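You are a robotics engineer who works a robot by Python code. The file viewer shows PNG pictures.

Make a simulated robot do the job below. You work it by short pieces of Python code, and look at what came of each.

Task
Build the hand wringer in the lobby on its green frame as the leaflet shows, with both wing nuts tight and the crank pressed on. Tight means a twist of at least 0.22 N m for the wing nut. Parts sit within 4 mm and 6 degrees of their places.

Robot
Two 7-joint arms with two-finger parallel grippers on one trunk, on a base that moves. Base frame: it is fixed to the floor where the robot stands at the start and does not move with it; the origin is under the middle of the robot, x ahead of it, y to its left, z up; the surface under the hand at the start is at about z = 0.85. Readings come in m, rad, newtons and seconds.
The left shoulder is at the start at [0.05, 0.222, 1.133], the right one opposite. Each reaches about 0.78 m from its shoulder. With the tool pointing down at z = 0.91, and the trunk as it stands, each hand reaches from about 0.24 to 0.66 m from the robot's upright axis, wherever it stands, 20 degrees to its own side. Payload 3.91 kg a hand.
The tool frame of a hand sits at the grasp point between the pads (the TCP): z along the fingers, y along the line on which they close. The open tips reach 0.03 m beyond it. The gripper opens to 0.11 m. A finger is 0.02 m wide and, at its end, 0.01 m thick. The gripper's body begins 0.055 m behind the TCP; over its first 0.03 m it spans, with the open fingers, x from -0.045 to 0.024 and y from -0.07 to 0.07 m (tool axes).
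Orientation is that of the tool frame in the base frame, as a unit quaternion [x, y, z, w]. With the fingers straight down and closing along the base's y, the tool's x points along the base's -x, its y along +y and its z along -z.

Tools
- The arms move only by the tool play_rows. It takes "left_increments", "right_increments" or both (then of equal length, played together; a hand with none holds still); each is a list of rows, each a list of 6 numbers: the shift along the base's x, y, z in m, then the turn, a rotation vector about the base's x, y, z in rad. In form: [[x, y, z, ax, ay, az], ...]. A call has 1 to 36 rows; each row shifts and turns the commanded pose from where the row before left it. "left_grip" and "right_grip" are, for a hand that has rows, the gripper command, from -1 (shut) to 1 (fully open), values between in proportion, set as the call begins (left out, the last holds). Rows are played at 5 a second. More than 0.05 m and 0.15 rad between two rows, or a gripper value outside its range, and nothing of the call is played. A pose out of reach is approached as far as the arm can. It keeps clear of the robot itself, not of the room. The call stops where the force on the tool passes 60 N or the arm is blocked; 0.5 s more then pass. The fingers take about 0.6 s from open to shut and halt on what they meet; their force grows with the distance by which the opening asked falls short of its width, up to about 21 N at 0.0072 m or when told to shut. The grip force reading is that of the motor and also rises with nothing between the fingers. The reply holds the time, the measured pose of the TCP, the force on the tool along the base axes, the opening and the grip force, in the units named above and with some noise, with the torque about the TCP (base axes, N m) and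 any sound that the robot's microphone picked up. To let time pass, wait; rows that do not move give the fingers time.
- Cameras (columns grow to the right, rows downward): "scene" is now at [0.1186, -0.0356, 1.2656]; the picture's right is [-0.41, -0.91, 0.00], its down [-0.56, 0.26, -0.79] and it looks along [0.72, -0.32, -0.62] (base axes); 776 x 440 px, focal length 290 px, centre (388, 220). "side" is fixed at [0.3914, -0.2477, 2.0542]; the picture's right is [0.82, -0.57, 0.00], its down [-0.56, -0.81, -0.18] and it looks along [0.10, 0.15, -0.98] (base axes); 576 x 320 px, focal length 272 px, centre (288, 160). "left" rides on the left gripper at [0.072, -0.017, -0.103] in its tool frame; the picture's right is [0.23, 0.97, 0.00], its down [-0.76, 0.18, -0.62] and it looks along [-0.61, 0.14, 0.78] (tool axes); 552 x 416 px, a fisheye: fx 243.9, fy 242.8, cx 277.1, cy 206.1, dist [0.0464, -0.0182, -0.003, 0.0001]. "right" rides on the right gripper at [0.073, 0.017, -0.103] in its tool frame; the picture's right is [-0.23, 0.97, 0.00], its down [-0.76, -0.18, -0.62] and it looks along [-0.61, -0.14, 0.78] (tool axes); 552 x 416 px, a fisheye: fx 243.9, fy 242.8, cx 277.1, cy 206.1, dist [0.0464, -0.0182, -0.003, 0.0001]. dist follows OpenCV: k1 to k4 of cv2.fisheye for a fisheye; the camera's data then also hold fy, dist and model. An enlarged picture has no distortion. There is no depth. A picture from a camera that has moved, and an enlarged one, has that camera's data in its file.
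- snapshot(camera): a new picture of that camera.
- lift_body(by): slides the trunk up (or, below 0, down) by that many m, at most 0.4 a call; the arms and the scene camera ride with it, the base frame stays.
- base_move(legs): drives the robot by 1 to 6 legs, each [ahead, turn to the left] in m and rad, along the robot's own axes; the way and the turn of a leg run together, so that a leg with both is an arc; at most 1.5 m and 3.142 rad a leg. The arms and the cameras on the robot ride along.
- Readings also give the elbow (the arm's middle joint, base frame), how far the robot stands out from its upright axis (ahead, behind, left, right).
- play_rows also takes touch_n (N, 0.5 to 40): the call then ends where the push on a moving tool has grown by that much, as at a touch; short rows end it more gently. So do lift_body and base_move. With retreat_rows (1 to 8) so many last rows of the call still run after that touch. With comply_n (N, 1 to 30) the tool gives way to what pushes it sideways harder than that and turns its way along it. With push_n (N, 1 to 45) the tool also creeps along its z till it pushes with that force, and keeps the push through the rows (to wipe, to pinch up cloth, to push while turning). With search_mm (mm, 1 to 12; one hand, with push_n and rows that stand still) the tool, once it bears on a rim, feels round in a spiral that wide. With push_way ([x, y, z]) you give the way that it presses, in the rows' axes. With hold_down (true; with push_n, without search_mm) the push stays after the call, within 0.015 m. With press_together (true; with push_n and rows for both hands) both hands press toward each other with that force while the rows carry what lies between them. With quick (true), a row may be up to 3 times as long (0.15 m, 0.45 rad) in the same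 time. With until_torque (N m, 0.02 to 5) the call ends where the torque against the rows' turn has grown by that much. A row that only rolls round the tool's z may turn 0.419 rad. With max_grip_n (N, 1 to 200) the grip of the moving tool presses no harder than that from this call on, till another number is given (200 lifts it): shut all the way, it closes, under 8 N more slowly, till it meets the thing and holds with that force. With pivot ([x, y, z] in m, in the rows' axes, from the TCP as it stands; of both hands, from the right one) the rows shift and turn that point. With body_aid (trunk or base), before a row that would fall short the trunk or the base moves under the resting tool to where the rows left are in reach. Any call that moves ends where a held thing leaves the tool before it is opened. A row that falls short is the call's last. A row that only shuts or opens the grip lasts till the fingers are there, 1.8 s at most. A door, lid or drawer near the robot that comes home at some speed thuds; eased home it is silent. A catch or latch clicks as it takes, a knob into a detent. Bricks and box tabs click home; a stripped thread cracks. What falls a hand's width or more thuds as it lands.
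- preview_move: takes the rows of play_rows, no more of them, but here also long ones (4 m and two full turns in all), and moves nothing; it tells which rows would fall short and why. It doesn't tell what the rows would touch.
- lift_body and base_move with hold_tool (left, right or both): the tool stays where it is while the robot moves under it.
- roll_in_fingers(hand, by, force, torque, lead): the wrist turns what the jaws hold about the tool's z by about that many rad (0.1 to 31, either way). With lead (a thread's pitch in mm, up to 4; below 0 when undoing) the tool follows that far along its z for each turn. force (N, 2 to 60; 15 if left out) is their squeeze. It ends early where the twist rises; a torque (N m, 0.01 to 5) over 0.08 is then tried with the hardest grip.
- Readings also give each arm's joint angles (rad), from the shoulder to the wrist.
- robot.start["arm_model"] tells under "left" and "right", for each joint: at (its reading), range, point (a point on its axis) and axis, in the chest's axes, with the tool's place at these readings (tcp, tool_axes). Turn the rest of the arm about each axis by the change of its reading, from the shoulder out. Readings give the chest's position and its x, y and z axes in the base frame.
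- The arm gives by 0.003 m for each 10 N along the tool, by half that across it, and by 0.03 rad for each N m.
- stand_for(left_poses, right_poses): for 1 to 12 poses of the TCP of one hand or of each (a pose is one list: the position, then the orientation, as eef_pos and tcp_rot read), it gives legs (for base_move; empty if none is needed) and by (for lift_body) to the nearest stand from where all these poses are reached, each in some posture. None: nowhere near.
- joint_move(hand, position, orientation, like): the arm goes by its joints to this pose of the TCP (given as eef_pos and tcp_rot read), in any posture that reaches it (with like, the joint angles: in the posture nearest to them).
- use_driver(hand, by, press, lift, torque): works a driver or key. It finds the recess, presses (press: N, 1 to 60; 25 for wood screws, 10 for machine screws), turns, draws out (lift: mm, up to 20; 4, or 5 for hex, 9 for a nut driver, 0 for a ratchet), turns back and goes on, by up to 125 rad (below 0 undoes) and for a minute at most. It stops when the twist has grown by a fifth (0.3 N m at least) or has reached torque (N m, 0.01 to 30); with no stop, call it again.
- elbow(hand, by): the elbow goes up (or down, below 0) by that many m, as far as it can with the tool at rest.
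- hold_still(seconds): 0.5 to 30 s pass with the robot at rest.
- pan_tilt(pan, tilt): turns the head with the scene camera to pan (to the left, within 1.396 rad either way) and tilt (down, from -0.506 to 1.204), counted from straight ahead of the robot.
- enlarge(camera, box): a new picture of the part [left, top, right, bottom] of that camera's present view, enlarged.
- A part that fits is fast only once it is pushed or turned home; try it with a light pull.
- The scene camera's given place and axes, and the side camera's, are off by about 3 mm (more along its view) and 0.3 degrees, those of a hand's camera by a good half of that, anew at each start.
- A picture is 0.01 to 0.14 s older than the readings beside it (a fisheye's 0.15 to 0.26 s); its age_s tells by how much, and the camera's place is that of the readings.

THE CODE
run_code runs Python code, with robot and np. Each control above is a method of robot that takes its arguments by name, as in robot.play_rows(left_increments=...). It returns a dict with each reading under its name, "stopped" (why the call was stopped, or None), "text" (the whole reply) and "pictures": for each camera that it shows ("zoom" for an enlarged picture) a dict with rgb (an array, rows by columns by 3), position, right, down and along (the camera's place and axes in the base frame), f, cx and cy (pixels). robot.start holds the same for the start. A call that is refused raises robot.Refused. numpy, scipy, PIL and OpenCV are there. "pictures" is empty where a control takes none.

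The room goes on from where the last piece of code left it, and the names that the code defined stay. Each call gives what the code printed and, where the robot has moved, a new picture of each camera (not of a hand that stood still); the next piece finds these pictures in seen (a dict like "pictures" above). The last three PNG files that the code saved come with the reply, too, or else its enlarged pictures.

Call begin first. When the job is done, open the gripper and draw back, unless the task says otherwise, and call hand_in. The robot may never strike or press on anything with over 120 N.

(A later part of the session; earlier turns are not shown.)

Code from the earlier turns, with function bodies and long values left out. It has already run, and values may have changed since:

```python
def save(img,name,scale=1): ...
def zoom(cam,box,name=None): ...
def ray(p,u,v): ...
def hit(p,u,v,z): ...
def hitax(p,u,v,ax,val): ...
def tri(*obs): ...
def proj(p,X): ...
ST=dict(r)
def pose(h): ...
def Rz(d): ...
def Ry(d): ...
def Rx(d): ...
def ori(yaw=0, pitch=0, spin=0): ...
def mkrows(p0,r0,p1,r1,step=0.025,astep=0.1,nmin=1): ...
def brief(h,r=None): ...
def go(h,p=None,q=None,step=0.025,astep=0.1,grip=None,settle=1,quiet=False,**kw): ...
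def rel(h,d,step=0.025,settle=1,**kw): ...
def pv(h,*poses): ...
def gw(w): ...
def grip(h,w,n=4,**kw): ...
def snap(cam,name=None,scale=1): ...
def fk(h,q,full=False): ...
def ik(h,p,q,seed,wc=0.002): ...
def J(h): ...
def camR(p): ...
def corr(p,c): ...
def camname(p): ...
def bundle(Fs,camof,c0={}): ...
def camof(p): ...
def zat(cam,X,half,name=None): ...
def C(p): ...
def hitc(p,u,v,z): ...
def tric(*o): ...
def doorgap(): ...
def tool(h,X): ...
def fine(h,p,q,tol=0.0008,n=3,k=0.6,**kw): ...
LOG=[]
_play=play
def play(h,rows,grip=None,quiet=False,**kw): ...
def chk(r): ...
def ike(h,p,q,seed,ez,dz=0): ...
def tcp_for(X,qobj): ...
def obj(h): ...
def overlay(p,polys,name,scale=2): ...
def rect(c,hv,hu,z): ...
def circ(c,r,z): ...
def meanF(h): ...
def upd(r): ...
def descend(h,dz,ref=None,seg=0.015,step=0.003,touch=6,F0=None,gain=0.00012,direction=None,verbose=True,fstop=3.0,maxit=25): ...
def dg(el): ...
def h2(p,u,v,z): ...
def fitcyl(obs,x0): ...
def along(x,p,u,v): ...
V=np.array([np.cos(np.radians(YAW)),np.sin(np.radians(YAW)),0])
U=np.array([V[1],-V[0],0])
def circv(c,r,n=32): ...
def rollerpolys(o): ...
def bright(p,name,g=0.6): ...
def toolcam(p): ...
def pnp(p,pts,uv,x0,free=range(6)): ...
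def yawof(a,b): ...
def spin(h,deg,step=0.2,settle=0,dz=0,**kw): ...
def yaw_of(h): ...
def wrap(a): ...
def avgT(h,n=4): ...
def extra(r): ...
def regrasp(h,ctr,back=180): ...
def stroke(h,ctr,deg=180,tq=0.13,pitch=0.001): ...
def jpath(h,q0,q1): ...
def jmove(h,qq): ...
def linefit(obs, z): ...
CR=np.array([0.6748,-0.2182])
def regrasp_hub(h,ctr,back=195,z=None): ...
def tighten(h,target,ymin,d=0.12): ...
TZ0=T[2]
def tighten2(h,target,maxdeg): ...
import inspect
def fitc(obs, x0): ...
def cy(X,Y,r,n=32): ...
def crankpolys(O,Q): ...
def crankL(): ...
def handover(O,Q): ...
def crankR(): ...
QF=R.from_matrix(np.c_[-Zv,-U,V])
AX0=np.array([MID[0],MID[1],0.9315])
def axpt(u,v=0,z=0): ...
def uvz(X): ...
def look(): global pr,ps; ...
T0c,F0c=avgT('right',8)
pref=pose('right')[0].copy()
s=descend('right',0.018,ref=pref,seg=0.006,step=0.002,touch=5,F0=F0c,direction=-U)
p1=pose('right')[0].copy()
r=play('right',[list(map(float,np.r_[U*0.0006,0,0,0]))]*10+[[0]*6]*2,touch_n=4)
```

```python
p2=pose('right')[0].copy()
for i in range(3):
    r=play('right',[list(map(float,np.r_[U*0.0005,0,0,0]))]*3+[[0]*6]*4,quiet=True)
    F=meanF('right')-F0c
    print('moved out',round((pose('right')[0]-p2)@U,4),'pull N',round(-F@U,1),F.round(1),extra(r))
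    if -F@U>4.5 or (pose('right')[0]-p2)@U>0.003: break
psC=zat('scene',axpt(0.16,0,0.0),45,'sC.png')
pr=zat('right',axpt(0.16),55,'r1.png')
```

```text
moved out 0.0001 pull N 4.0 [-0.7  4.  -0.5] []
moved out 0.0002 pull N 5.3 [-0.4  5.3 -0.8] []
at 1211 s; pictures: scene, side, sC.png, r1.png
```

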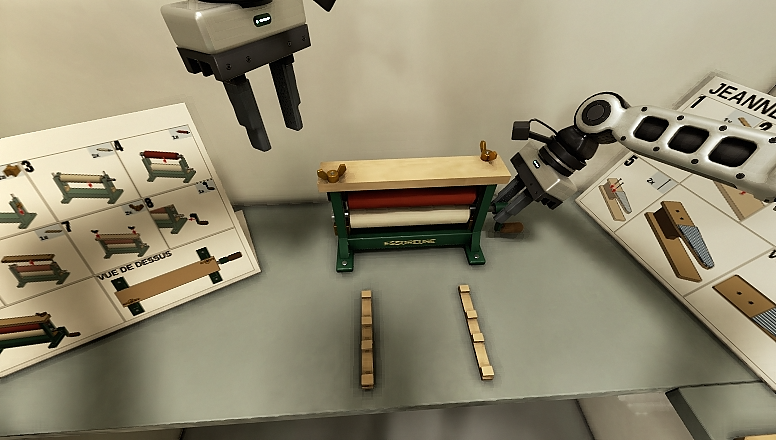

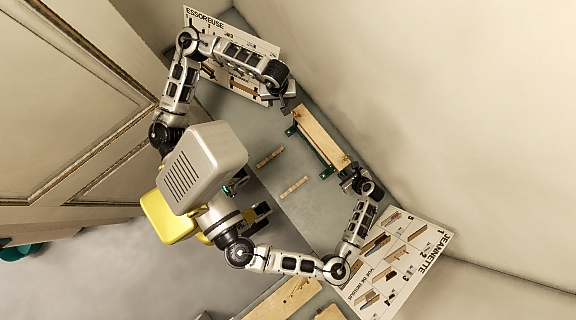

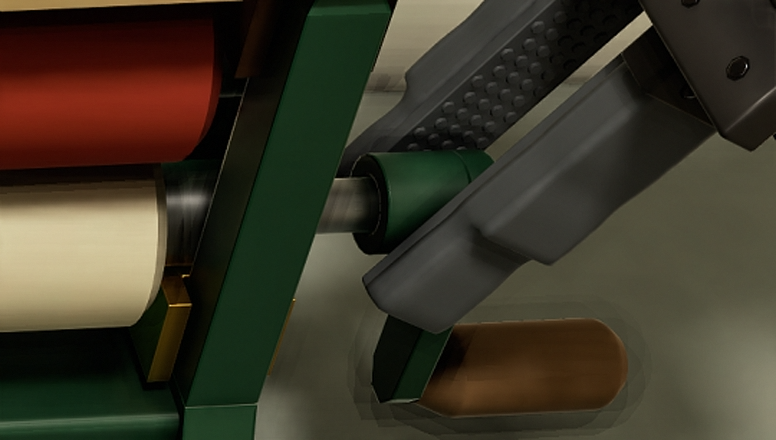

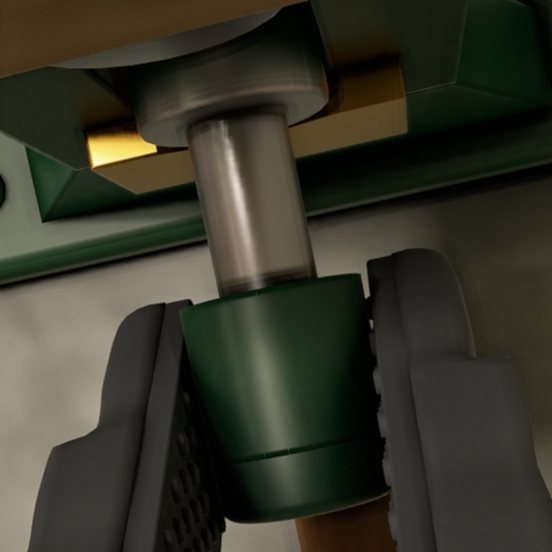

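```python
play('right',[list(map(float,np.r_[-U*0.0006,0,0,0]))]*3+[[0]*6]*3)
grip('right',0.045,n=5)
p,q=pose('right')
rel('right',q.apply([0,0,-0.03])+U*0.015,step=0.005,touch_n=5)
rel('right',U*0.03+[0,0,0.01],step=0.008,settle=3,touch_n=5)
ps=zat('scene',axpt(0.17,0,0.0),65,'s0.png')
pr=zat('right',axpt(0.16,0,-0.01),100,'r0.png')
OF=axpt(0.157)
overlay(pr,crankpolys(OF,QF),'r.png',2)
```

```text
right t 1212.0 p [ 0.6577 -0.2724  0.942 ] z [-0.031  0.503 -0.864] y [0.998 0.061 0.   ] F [-1.4 -0.1 -1.2] T [ 0.02 -0.04  0.03] w 0.0212 g 21.5 elb [ 0.41 -0.49  1.15] STOP: None
right t 1213.4 p [ 0.6578 -0.2723  0.942 ] z [-0.031  0.503 -0.864] y [0.998 0.061 0.   ] F [ 0.  -0.4 -0.4] T [ 0.01  0.04 -0.01] w 0.0452 g 0.0 elb [ 0.41 -0.49  1.15] STOP: None
right t 1215.4 p [ 0.6603 -0.3066  0.9689] z [-0.031  0.503 -0.864] y [0.998 0.061 0.   ] F [ 0.1 -1.2 -0.6] T [-0.03 -0.01  0.  ] w 0.0452 g 0.0 elb [ 0.39 -0.5   1.16] STOP: None
right t 1217.4 p [ 0.6615 -0.334   0.9764] z [-0.031  0.503 -0.864] y [0.998 0.061 0.   ] F [-0.7 -0.1  0.3] T [-0.01 -0.01 -0.01] w 0.0452 g 0.1 elb [ 0.39 -0.5   1.16] STOP: None
at 1217 s; pictures: scene, right, side, s0.png, r0.png, r.png
```

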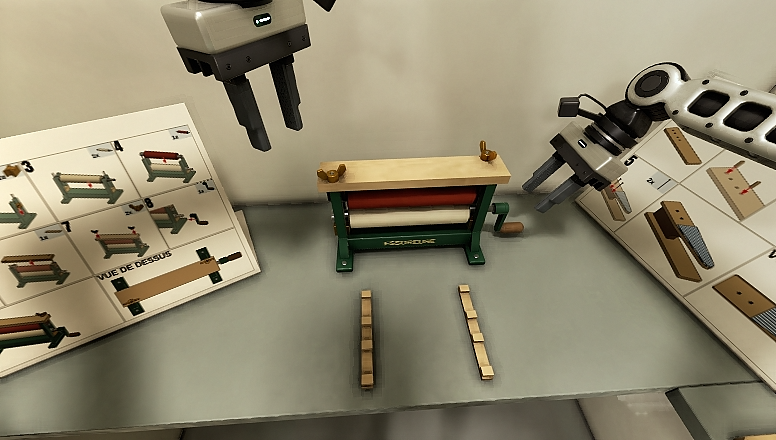

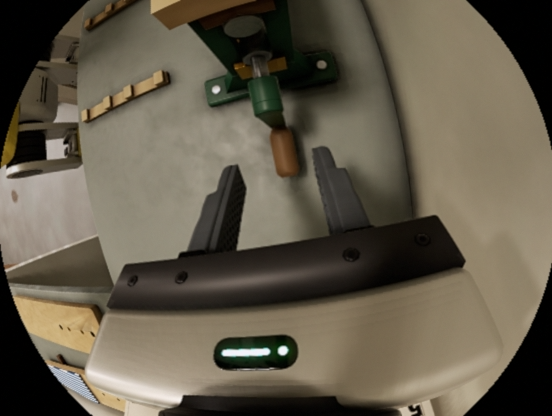

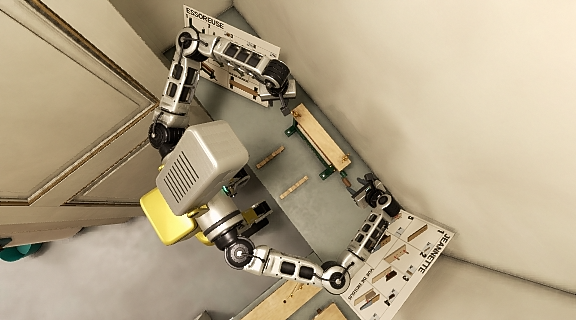

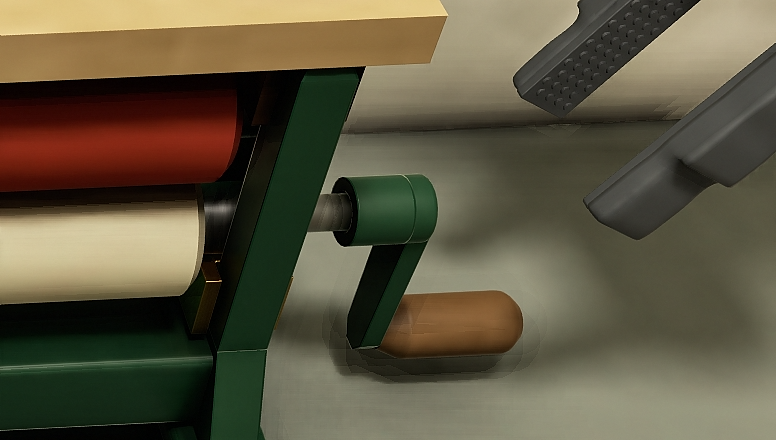

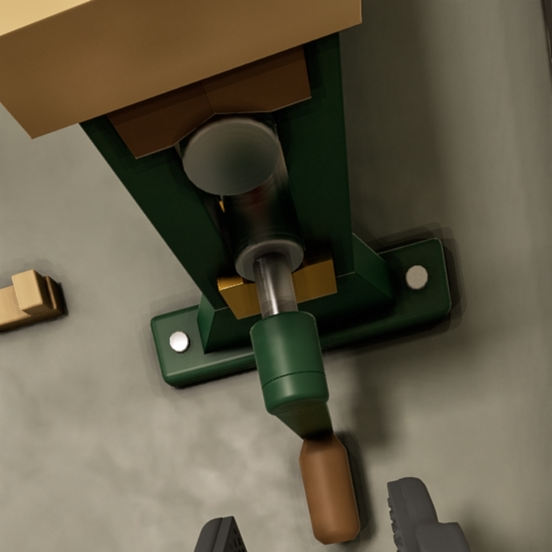

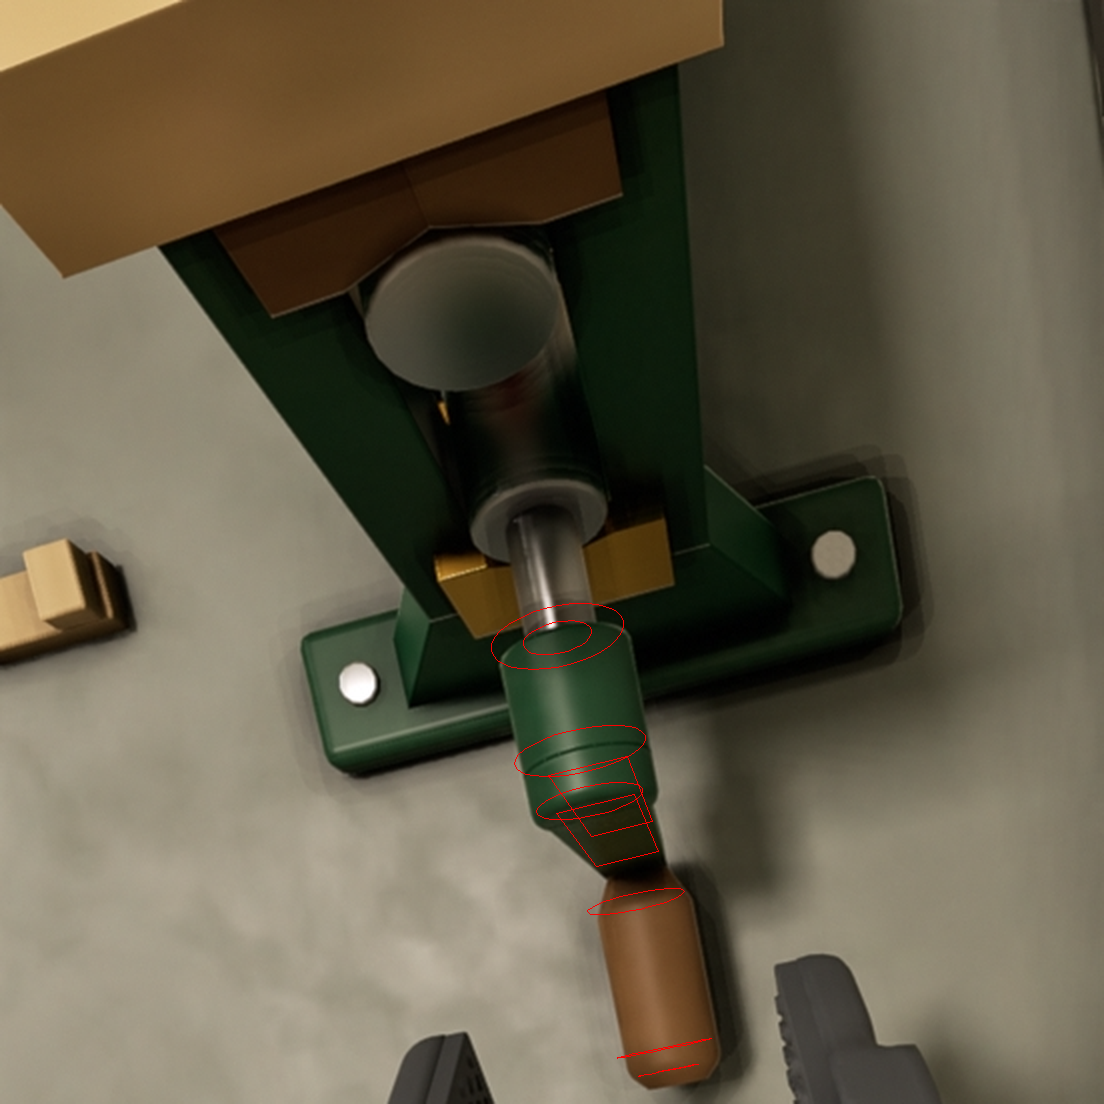

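```python
go('right',[0.62,-0.35,1.10],ori(-60,-10),step=0.02)
go('right',[0.58,-0.33,1.17],ori(-10),step=0.02,settle=3)
pL_=zat('scene',axpt(-0.115,0,0.025),55,'endL.png')
pR_=zat('scene',axpt(0.125,0,0.025),55,'endR.png')
pT=zoom('scene',[175,235,255,280],'leaftop.png')
```

```text
right t 1219.3 p [ 0.6188 -0.3514  1.0999] z [-0.088  0.151 -0.985] y [0.864 0.504 0.001] F [0.4 0.  0.8] T [-0.01  0.01  0.04] w 0.0452 g 0.1 elb [ 0.39 -0.5   1.22] STOP: None
right t 1221.9 p [ 0.581  -0.3289  1.1721] z [ 0.002  0.004 -1.   ] y [0.177 0.984 0.004] F [-0.2  0.8  0.3] T [ 0.02  0.02 -0.02] w 0.0452 g 0.0 elb [ 0.38 -0.51  1.26] STOP: None
at 1222 s; pictures: scene, right, side, endL.png, endR.png, leaftop.png
```

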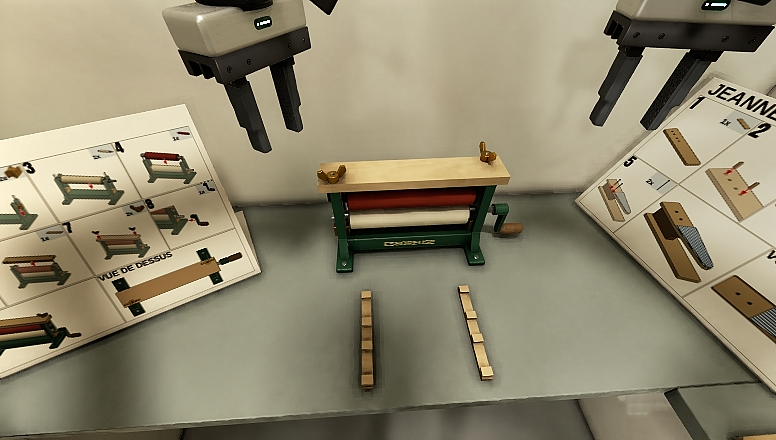

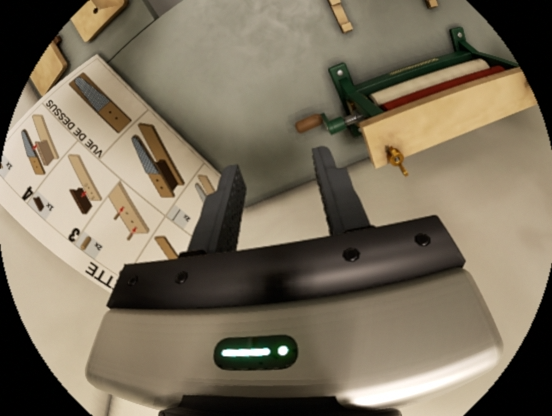

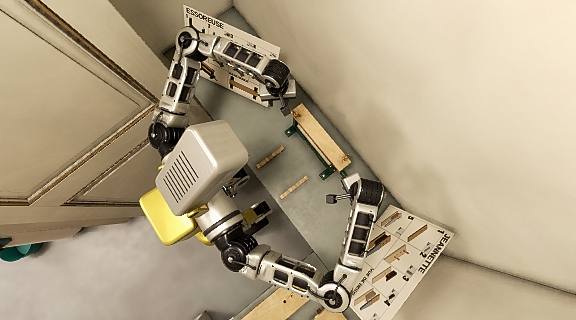

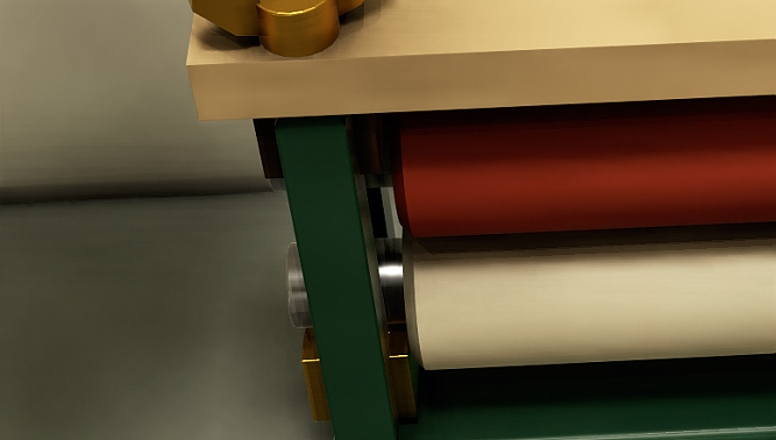

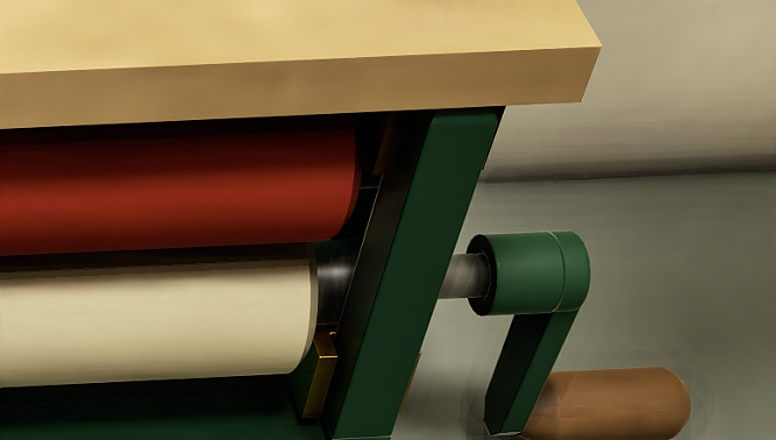

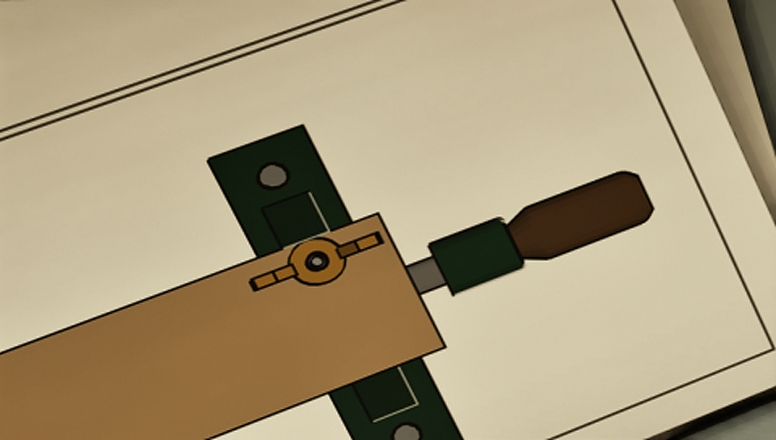

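```python
def hitv(p,u,v,vv):
    o,d=ray(C(p),u,v);t=(vv-(o-AX0)@V)/(d@V);return uvz(o+t*d)
print('L post',hitv(pL_,300,260,-0.028),hitv(pL_,364,260,-0.028))
print('R post',hitv(pR_,381,280,-0.028),hitv(pR_,443,280,-0.028))
print('board',hitv(pL_,187,65,-0.0295),hitv(pR_,601,46,-0.0295))
def hitcyl(p,u,v,zc,r):
    o,d=ray(C(p),u,v);o2=uvz(o)-[0,0,zc];d2=np.array([d@U,d@V,d[2]])
    a=d2[1:]@d2[1:];b=2*o2[1:]@d2[1:];c=o2[1:]@o2[1:]-r*r;t=(-b-np.sqrt(max(b*b-4*a*c,0)))/(2*a);return (o2+t*d2)[0].round(4)
print('white',hitcyl(pL_,414,300,0,0.02),hitcyl(pR_,310,310,0,0.02))
print('red',hitcyl(pL_,403,170,0.04,0.02),hitcyl(pR_,355,175,0.04,0.02))
print('hub',hitcyl(pR_,496,272,0,0.011),hitcyl(pR_,565,270,0,0.011))
polys=[]
for s_ in (-1,1):
    polys+=[(circv(axpt(s_*0.109),0.02),'cyan'),(circv(axpt(s_*0.109,0,0.04),0.02),'cyan'),(circv(axpt(s_*0.139),0.011),'cyan'),(np.array([axpt(s_*0.117,-0.028,0.0825),axpt(s_*0.133,-0.028,0.0825),axpt(s_*0.133,-0.028,-0.03),axpt(s_*0.117,-0.028,-0.03)]),'yellow')]
overlay(pL_,polys,'l.png',2);overlay(pR_,polys+crankpolys(axpt(0.16),QF),'r.png',2)
```

```text
L post [-0.1337 -0.028   0.0344] [-0.1186 -0.028   0.0334]
R post [ 0.1158 -0.028   0.0254] [ 0.1317 -0.028   0.0244]
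board [-0.1495 -0.0295  0.0963] [ 0.1487 -0.0295  0.0972]
white -0.1093 0.1041
red -0.1078 0.1068
hub 0.1563 0.1747
at 1222 s; pictures: l.png, r.png
```

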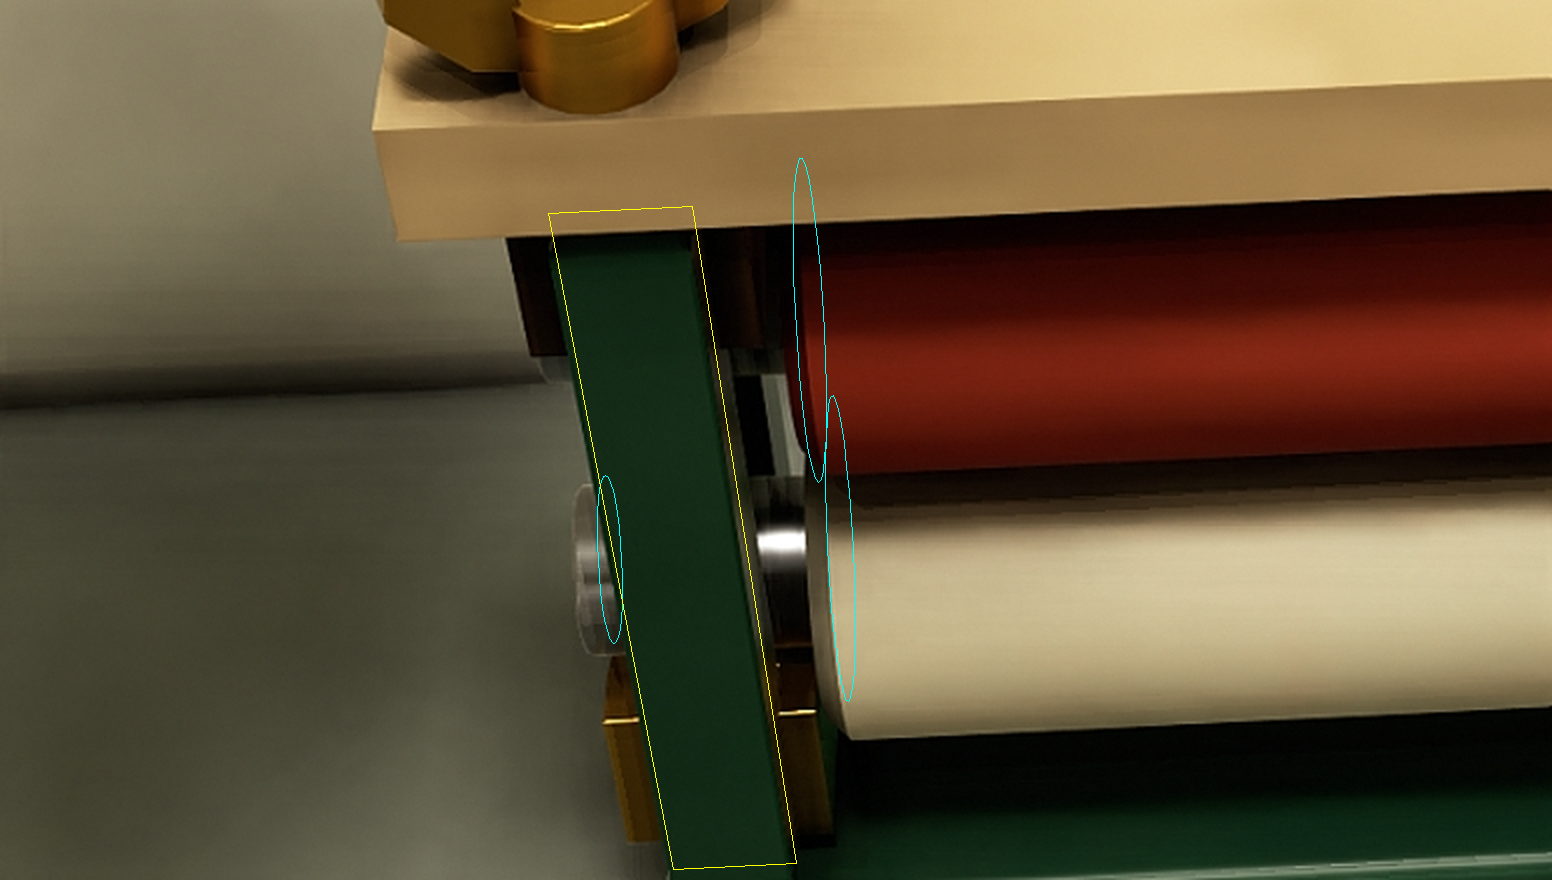

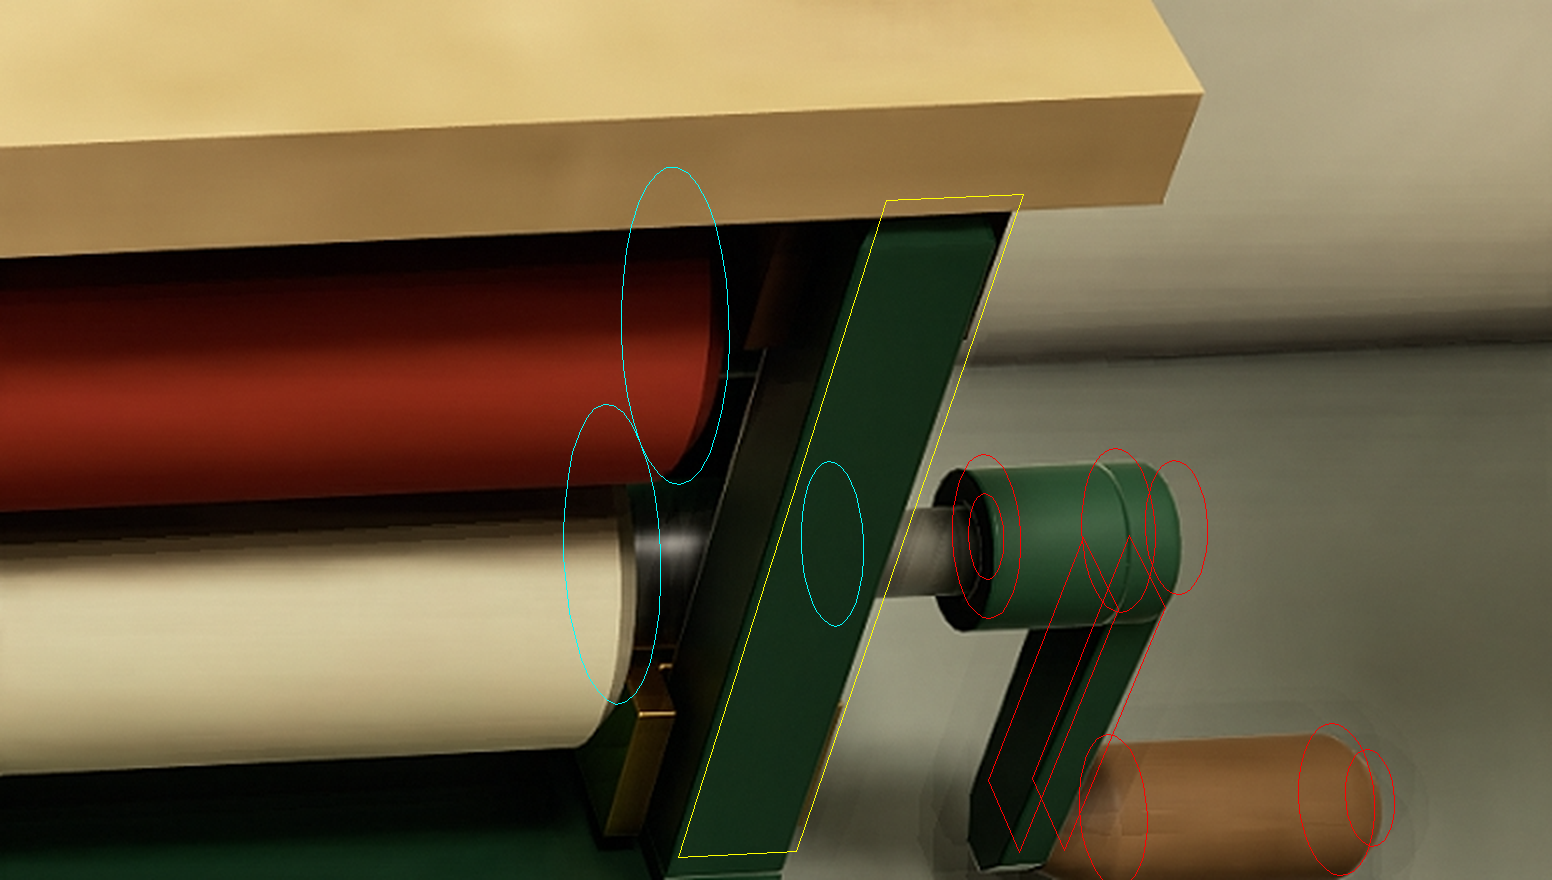

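```python
print(CR,TZ0)
go('right',[CR[0],CR[1],1.14],ori(5),step=0.02,grip=gw(0.045))
fine('right',[CR[0],CR[1],1.10],ori(5))
prA=zat('right',[CR[0],CR[1],1.04],60,'r0.png')
overlay(prA,[(np.array([[CR[0]+0.011*np.cos(t),CR[1]+0.011*np.sin(t),1.028] for t in np.linspace(0,6.283,32)]),'cyan')],'r.png',2)
```

```text
[ 0.6748 -0.2182] -0.0033333333333333335
right t 1224.1 p [ 0.6739 -0.217   1.1367] z [ 0.  0. -1.] y [-0.084  0.996  0.   ] F [-0.7  0.   0.3] T [ 0.   -0.03 -0.02] w 0.0452 g 0.0 elb [ 0.46 -0.39  1.26] STOP: None
right t 1226.9 p [ 0.6737 -0.2182  1.0996] z [ 0.  0. -1.] y [-0.084  0.996  0.   ] F [-0.6 -0.6 -0.5] T [ 0.02 -0.02  0.02] w 0.0452 g 0.0 elb [ 0.46 -0.4   1.24] STOP: None
at 1227 s; pictures: scene, right, side, r0.png, r.png
```

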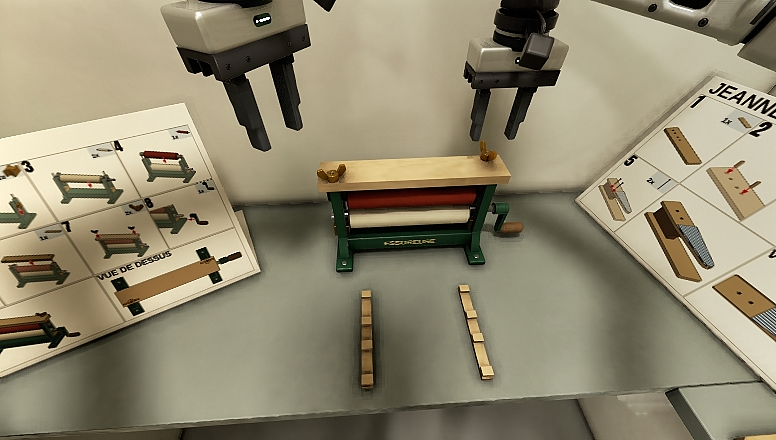

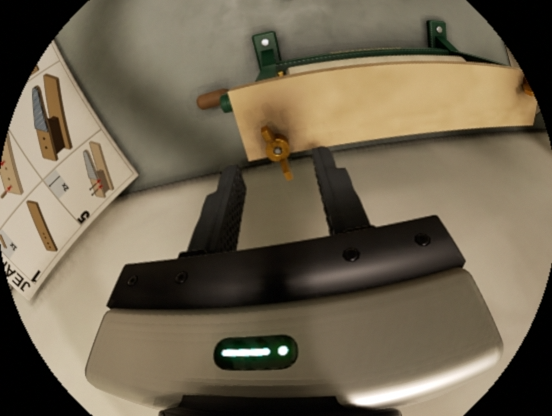

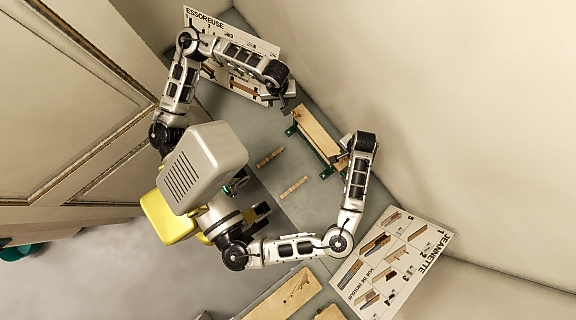

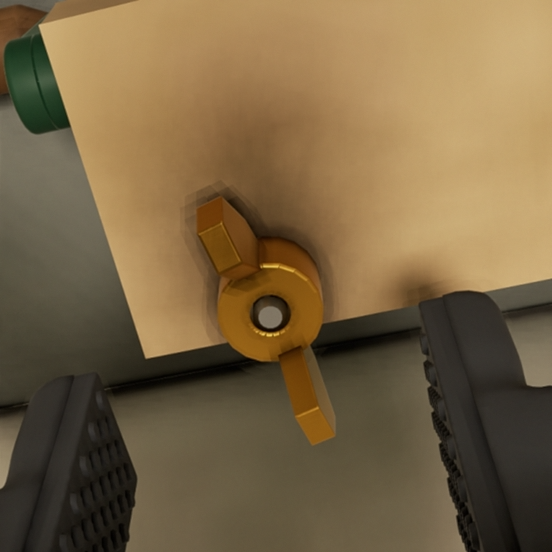

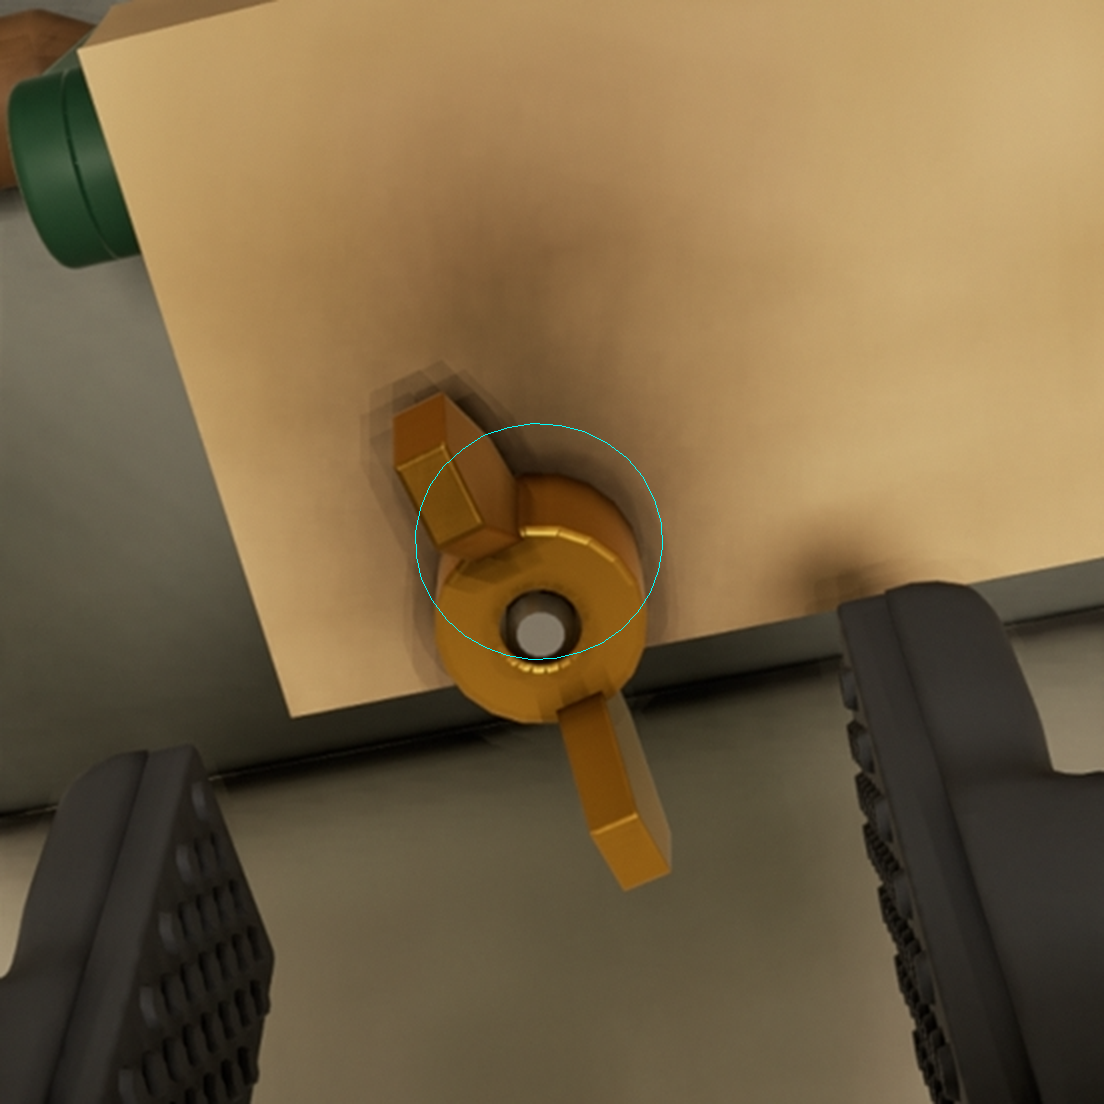

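```python
a_=hitc(prA,(437)/2,(495)/2,1.048);b_=hitc(prA,630/2,850/2,1.048);print('wing dir before',np.degrees(np.arctan2(*(b_-a_)[[1,0]])),(a_+b_)/2)
go('right',[CR[0]+0.0005,CR[1],1.0625],ori(5),step=0.005,settle=3,touch_n=5)
p=pose('right')[0]
if np.linalg.norm(p-[CR[0]+0.0005,CR[1],1.062])>0.0013: fine('right',[CR[0]+0.0005,CR[1],1.062],ori(5),n=2,touch_n=5)
T0,_=avgT('right',8);TZ0=T0[2];print('TZ0',TZ0)
play('right',[[0]*6]*6,grip=-1)
tot=0
for i in range(12):
    d=0.1
    r=_play('right',[[0,0,0,0,0,-d/3]]*3+[[0]*6],quiet=True);tot+=np.degrees(d)
    T,Fm=avgT('right',5);Tz=T[2]-TZ0
    print(round(tot),'yaw',round(yaw_of('right'),1),'Tz',round(Tz,3),'F',Fm.round(1),'w',ST['right_gripper_width'],extra(r))
    if Tz>0.265 or r['stopped'] or ST['right_gripper_width']>0.022: break
```

```text
wing dir before 18.285023390163676 [ 0.6782 -0.2186  1.048 ]
right t 1229.3 p [ 0.6774 -0.2177  1.0635] z [ 0.  0. -1.] y [-0.084  0.996  0.   ] F [-0.2  0.   0. ] T [-0.03 -0.01  0.02] w 0.0452 g 0.1 elb [ 0.46 -0.41  1.23] STOP: None
right t 1231.3 p [ 0.6744 -0.2182  1.0641] z [ 0.    -0.002 -1.   ] y [-0.092  0.996 -0.002] F [-1.1 -0.6  0.7] T [ 0.02 -0.02  0.01] w 0.0452 g 0.1 elb [ 0.46 -0.41  1.23] STOP: None
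TZ0 -0.008749999999999999
right t 1235.5 p [ 0.6752 -0.2186  1.0651] z [ 0.01   0.002 -1.   ] y [-0.086  0.996  0.002] F [0.3 2.3 0.3] T [ 0.01 -0.03 -0.02] w 0.0165 g 21.2 elb [ 0.46 -0.41  1.23] STOP: None
6 yaw -0.8 Tz -0.051 F [-2.   2.6  1.8] w 0.0161 []
11 yaw -6.2 Tz 0.091 F [-0.4  2.9 -0.2] w 0.0158 []
17 yaw -11.9 Tz 0.167 F [-0.3  2.8  1.6] w 0.0163 []
23 yaw -17.2 Tz 0.355 F [0.3 0.2 2.8] w 0.0169 []
at 1245 s; pictures: scene, right, side
```

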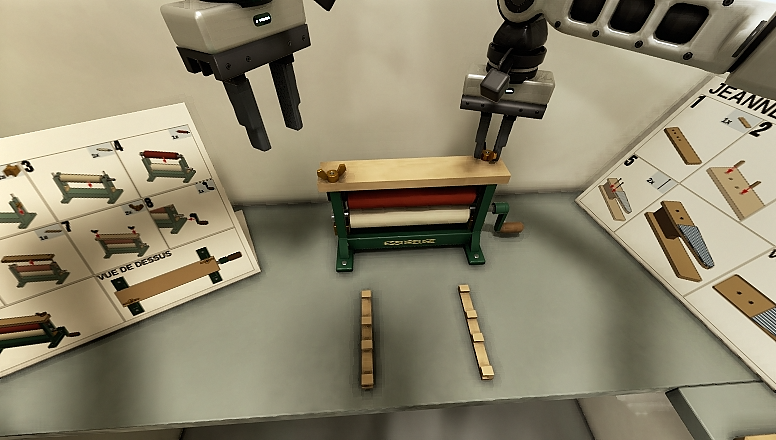

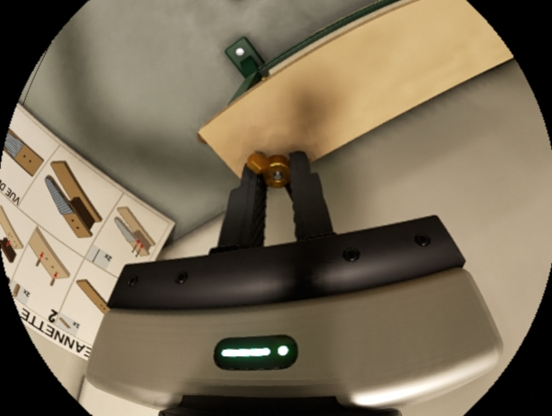

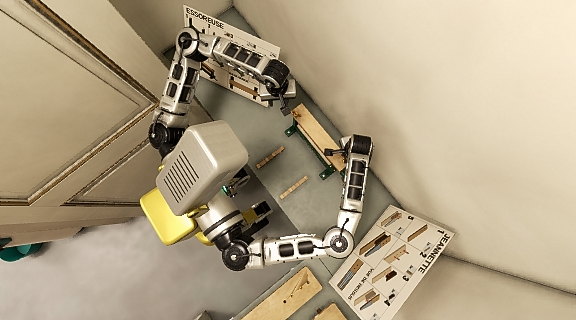

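```python
play('right',[[0,0,0,0,0,0.03]]*2+[[0]*6]*2)
grip('right',0.05,n=4)
rel('right',[0,0,0.04],step=0.008)
fine('right',[CR[0],CR[1],1.10],ori(5),n=2)
prB=zat('right',[CR[0],CR[1],1.04],60,'r0.png')
rel('right',[0,0,0.05],step=0.015)
go('right',[0.52,-0.33,1.16],ori(-10),step=0.02,grip=gw(0.09))
go('left',[0.53,0.05,1.17],ori(60),step=0.02,grip=gw(0.09));print(doorgap())
r=upd(robot.hold_still(seconds=3));print(extra(r))
pF=zoom('scene',[300,125,545,285],'final.png')
print([l for t in LOG[-60:] for l in t.split('\n') if 'heard' in l])
```

```text
right t 1246.3 p [ 0.6759 -0.2181  1.0634] z [ 0.     0.002 -1.   ] y [0.25  0.968 0.002] F [-0.5  0.5  2.6] T [ 0.03 -0.03  0.  ] w 0.0164 g 20.6 elb [ 0.46 -0.41  1.23] STOP: None
right t 1247.5 p [ 0.6747 -0.2185  1.0621] z [ 0.     0.002 -1.   ] y [0.25  0.968 0.002] F [-0.1  0.6  0.5] T [-0.01 -0.01 -0.02] w 0.0503 g 0.0 elb [ 0.46 -0.41  1.23] STOP: None
right t 1248.9 p [ 0.6764 -0.2193  1.1017] z [ 0.     0.002 -1.   ] y [0.25  0.968 0.002] F [ 0.2  0.  -0.3] T [-0.02  0.03  0.03] w 0.0503 g 0.1 elb [ 0.46 -0.41  1.25] STOP: None
right t 1251.1 p [ 0.6749 -0.2178  1.1003] z [ 0.002  0.    -1.   ] y [-0.032  0.999 -0.   ] F [ 0.6  0.7 -0.1] T [0.02 0.   0.01] w 0.0503 g 0.1 elb [ 0.46 -0.4   1.25] STOP: None
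right t 1252.3 p [ 0.6739 -0.2191  1.152 ] z [ 0.002  0.    -1.   ] y [-0.032  0.999 -0.   ] F [-0.3  0.2 -0.3] T [ 0.02  0.01 -0.01] w 0.0503 g 0.1 elb [ 0.45 -0.39  1.27] STOP: None
right t 1254.9 p [ 0.5211 -0.3323  1.1599] z [ 0.002  0.002 -1.   ] y [0.171 0.985 0.002] F [0.6 0.2 0.1] T [ 0.01 -0.01 -0.04] w 0.0907 g 0.1 elb [ 0.33 -0.53  1.25] STOP: None
left t 1255.9 p [0.5319 0.0506 1.1701] z [ 0.001  0.005 -1.   ] y [-0.865  0.502  0.001] F [ 0.1 -0.4 -0.5] T [-0.01 -0.01 -0.01] w 0.0898 g 0.0 elb [0.43 0.31 1.3 ] STOP: None
0.129
[]
['heard: snap']
at 1259 s; pictures: scene, right, left, side, r0.png, final.png
```

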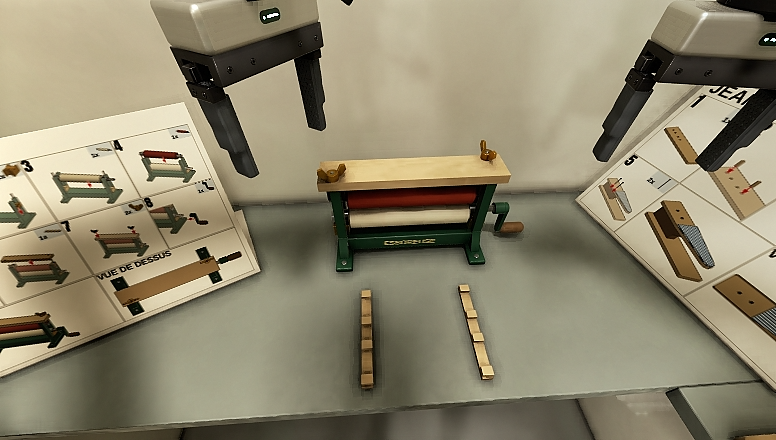

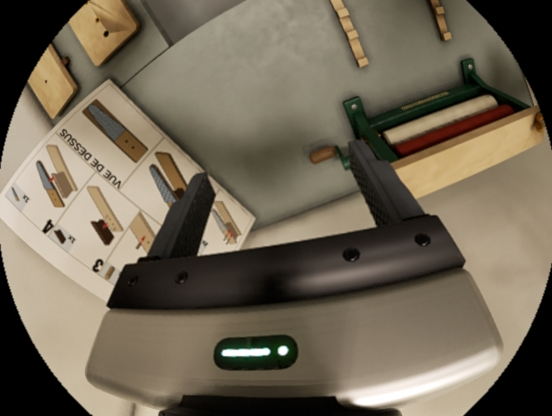

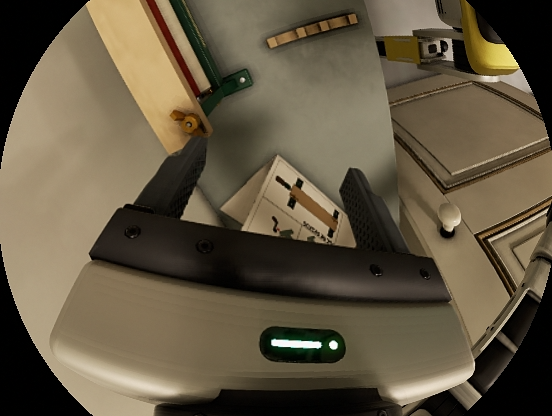

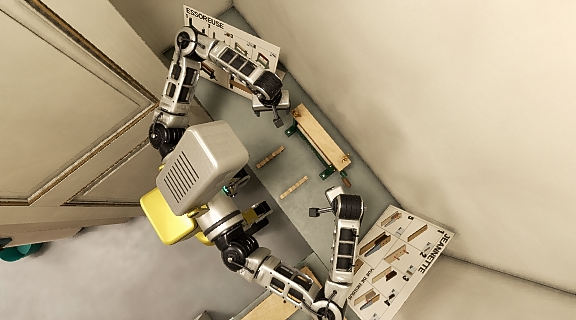

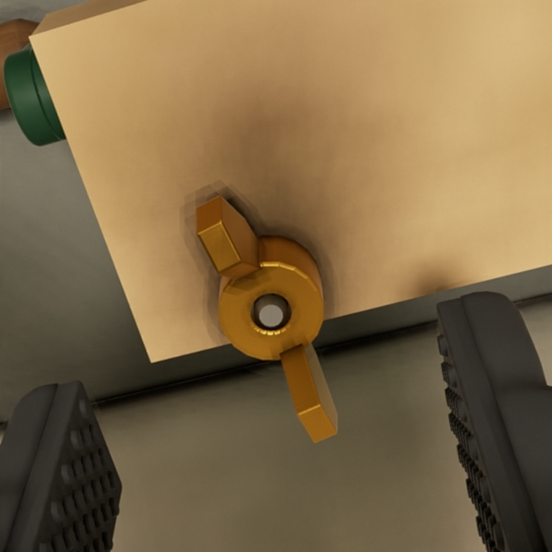

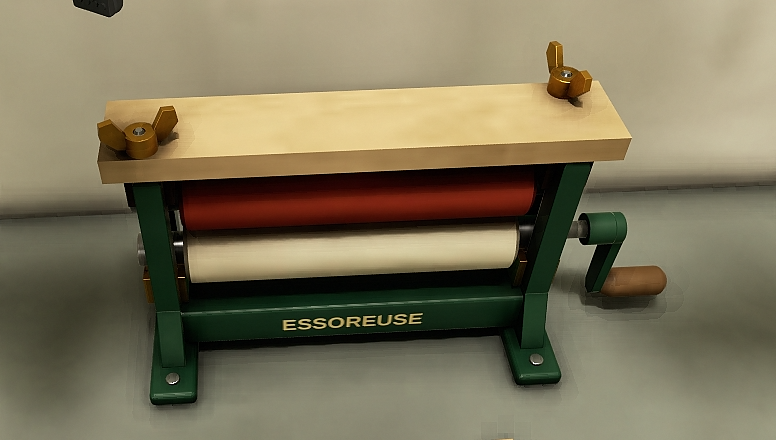

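Request:
hand_in()

```text
Handed in.
```

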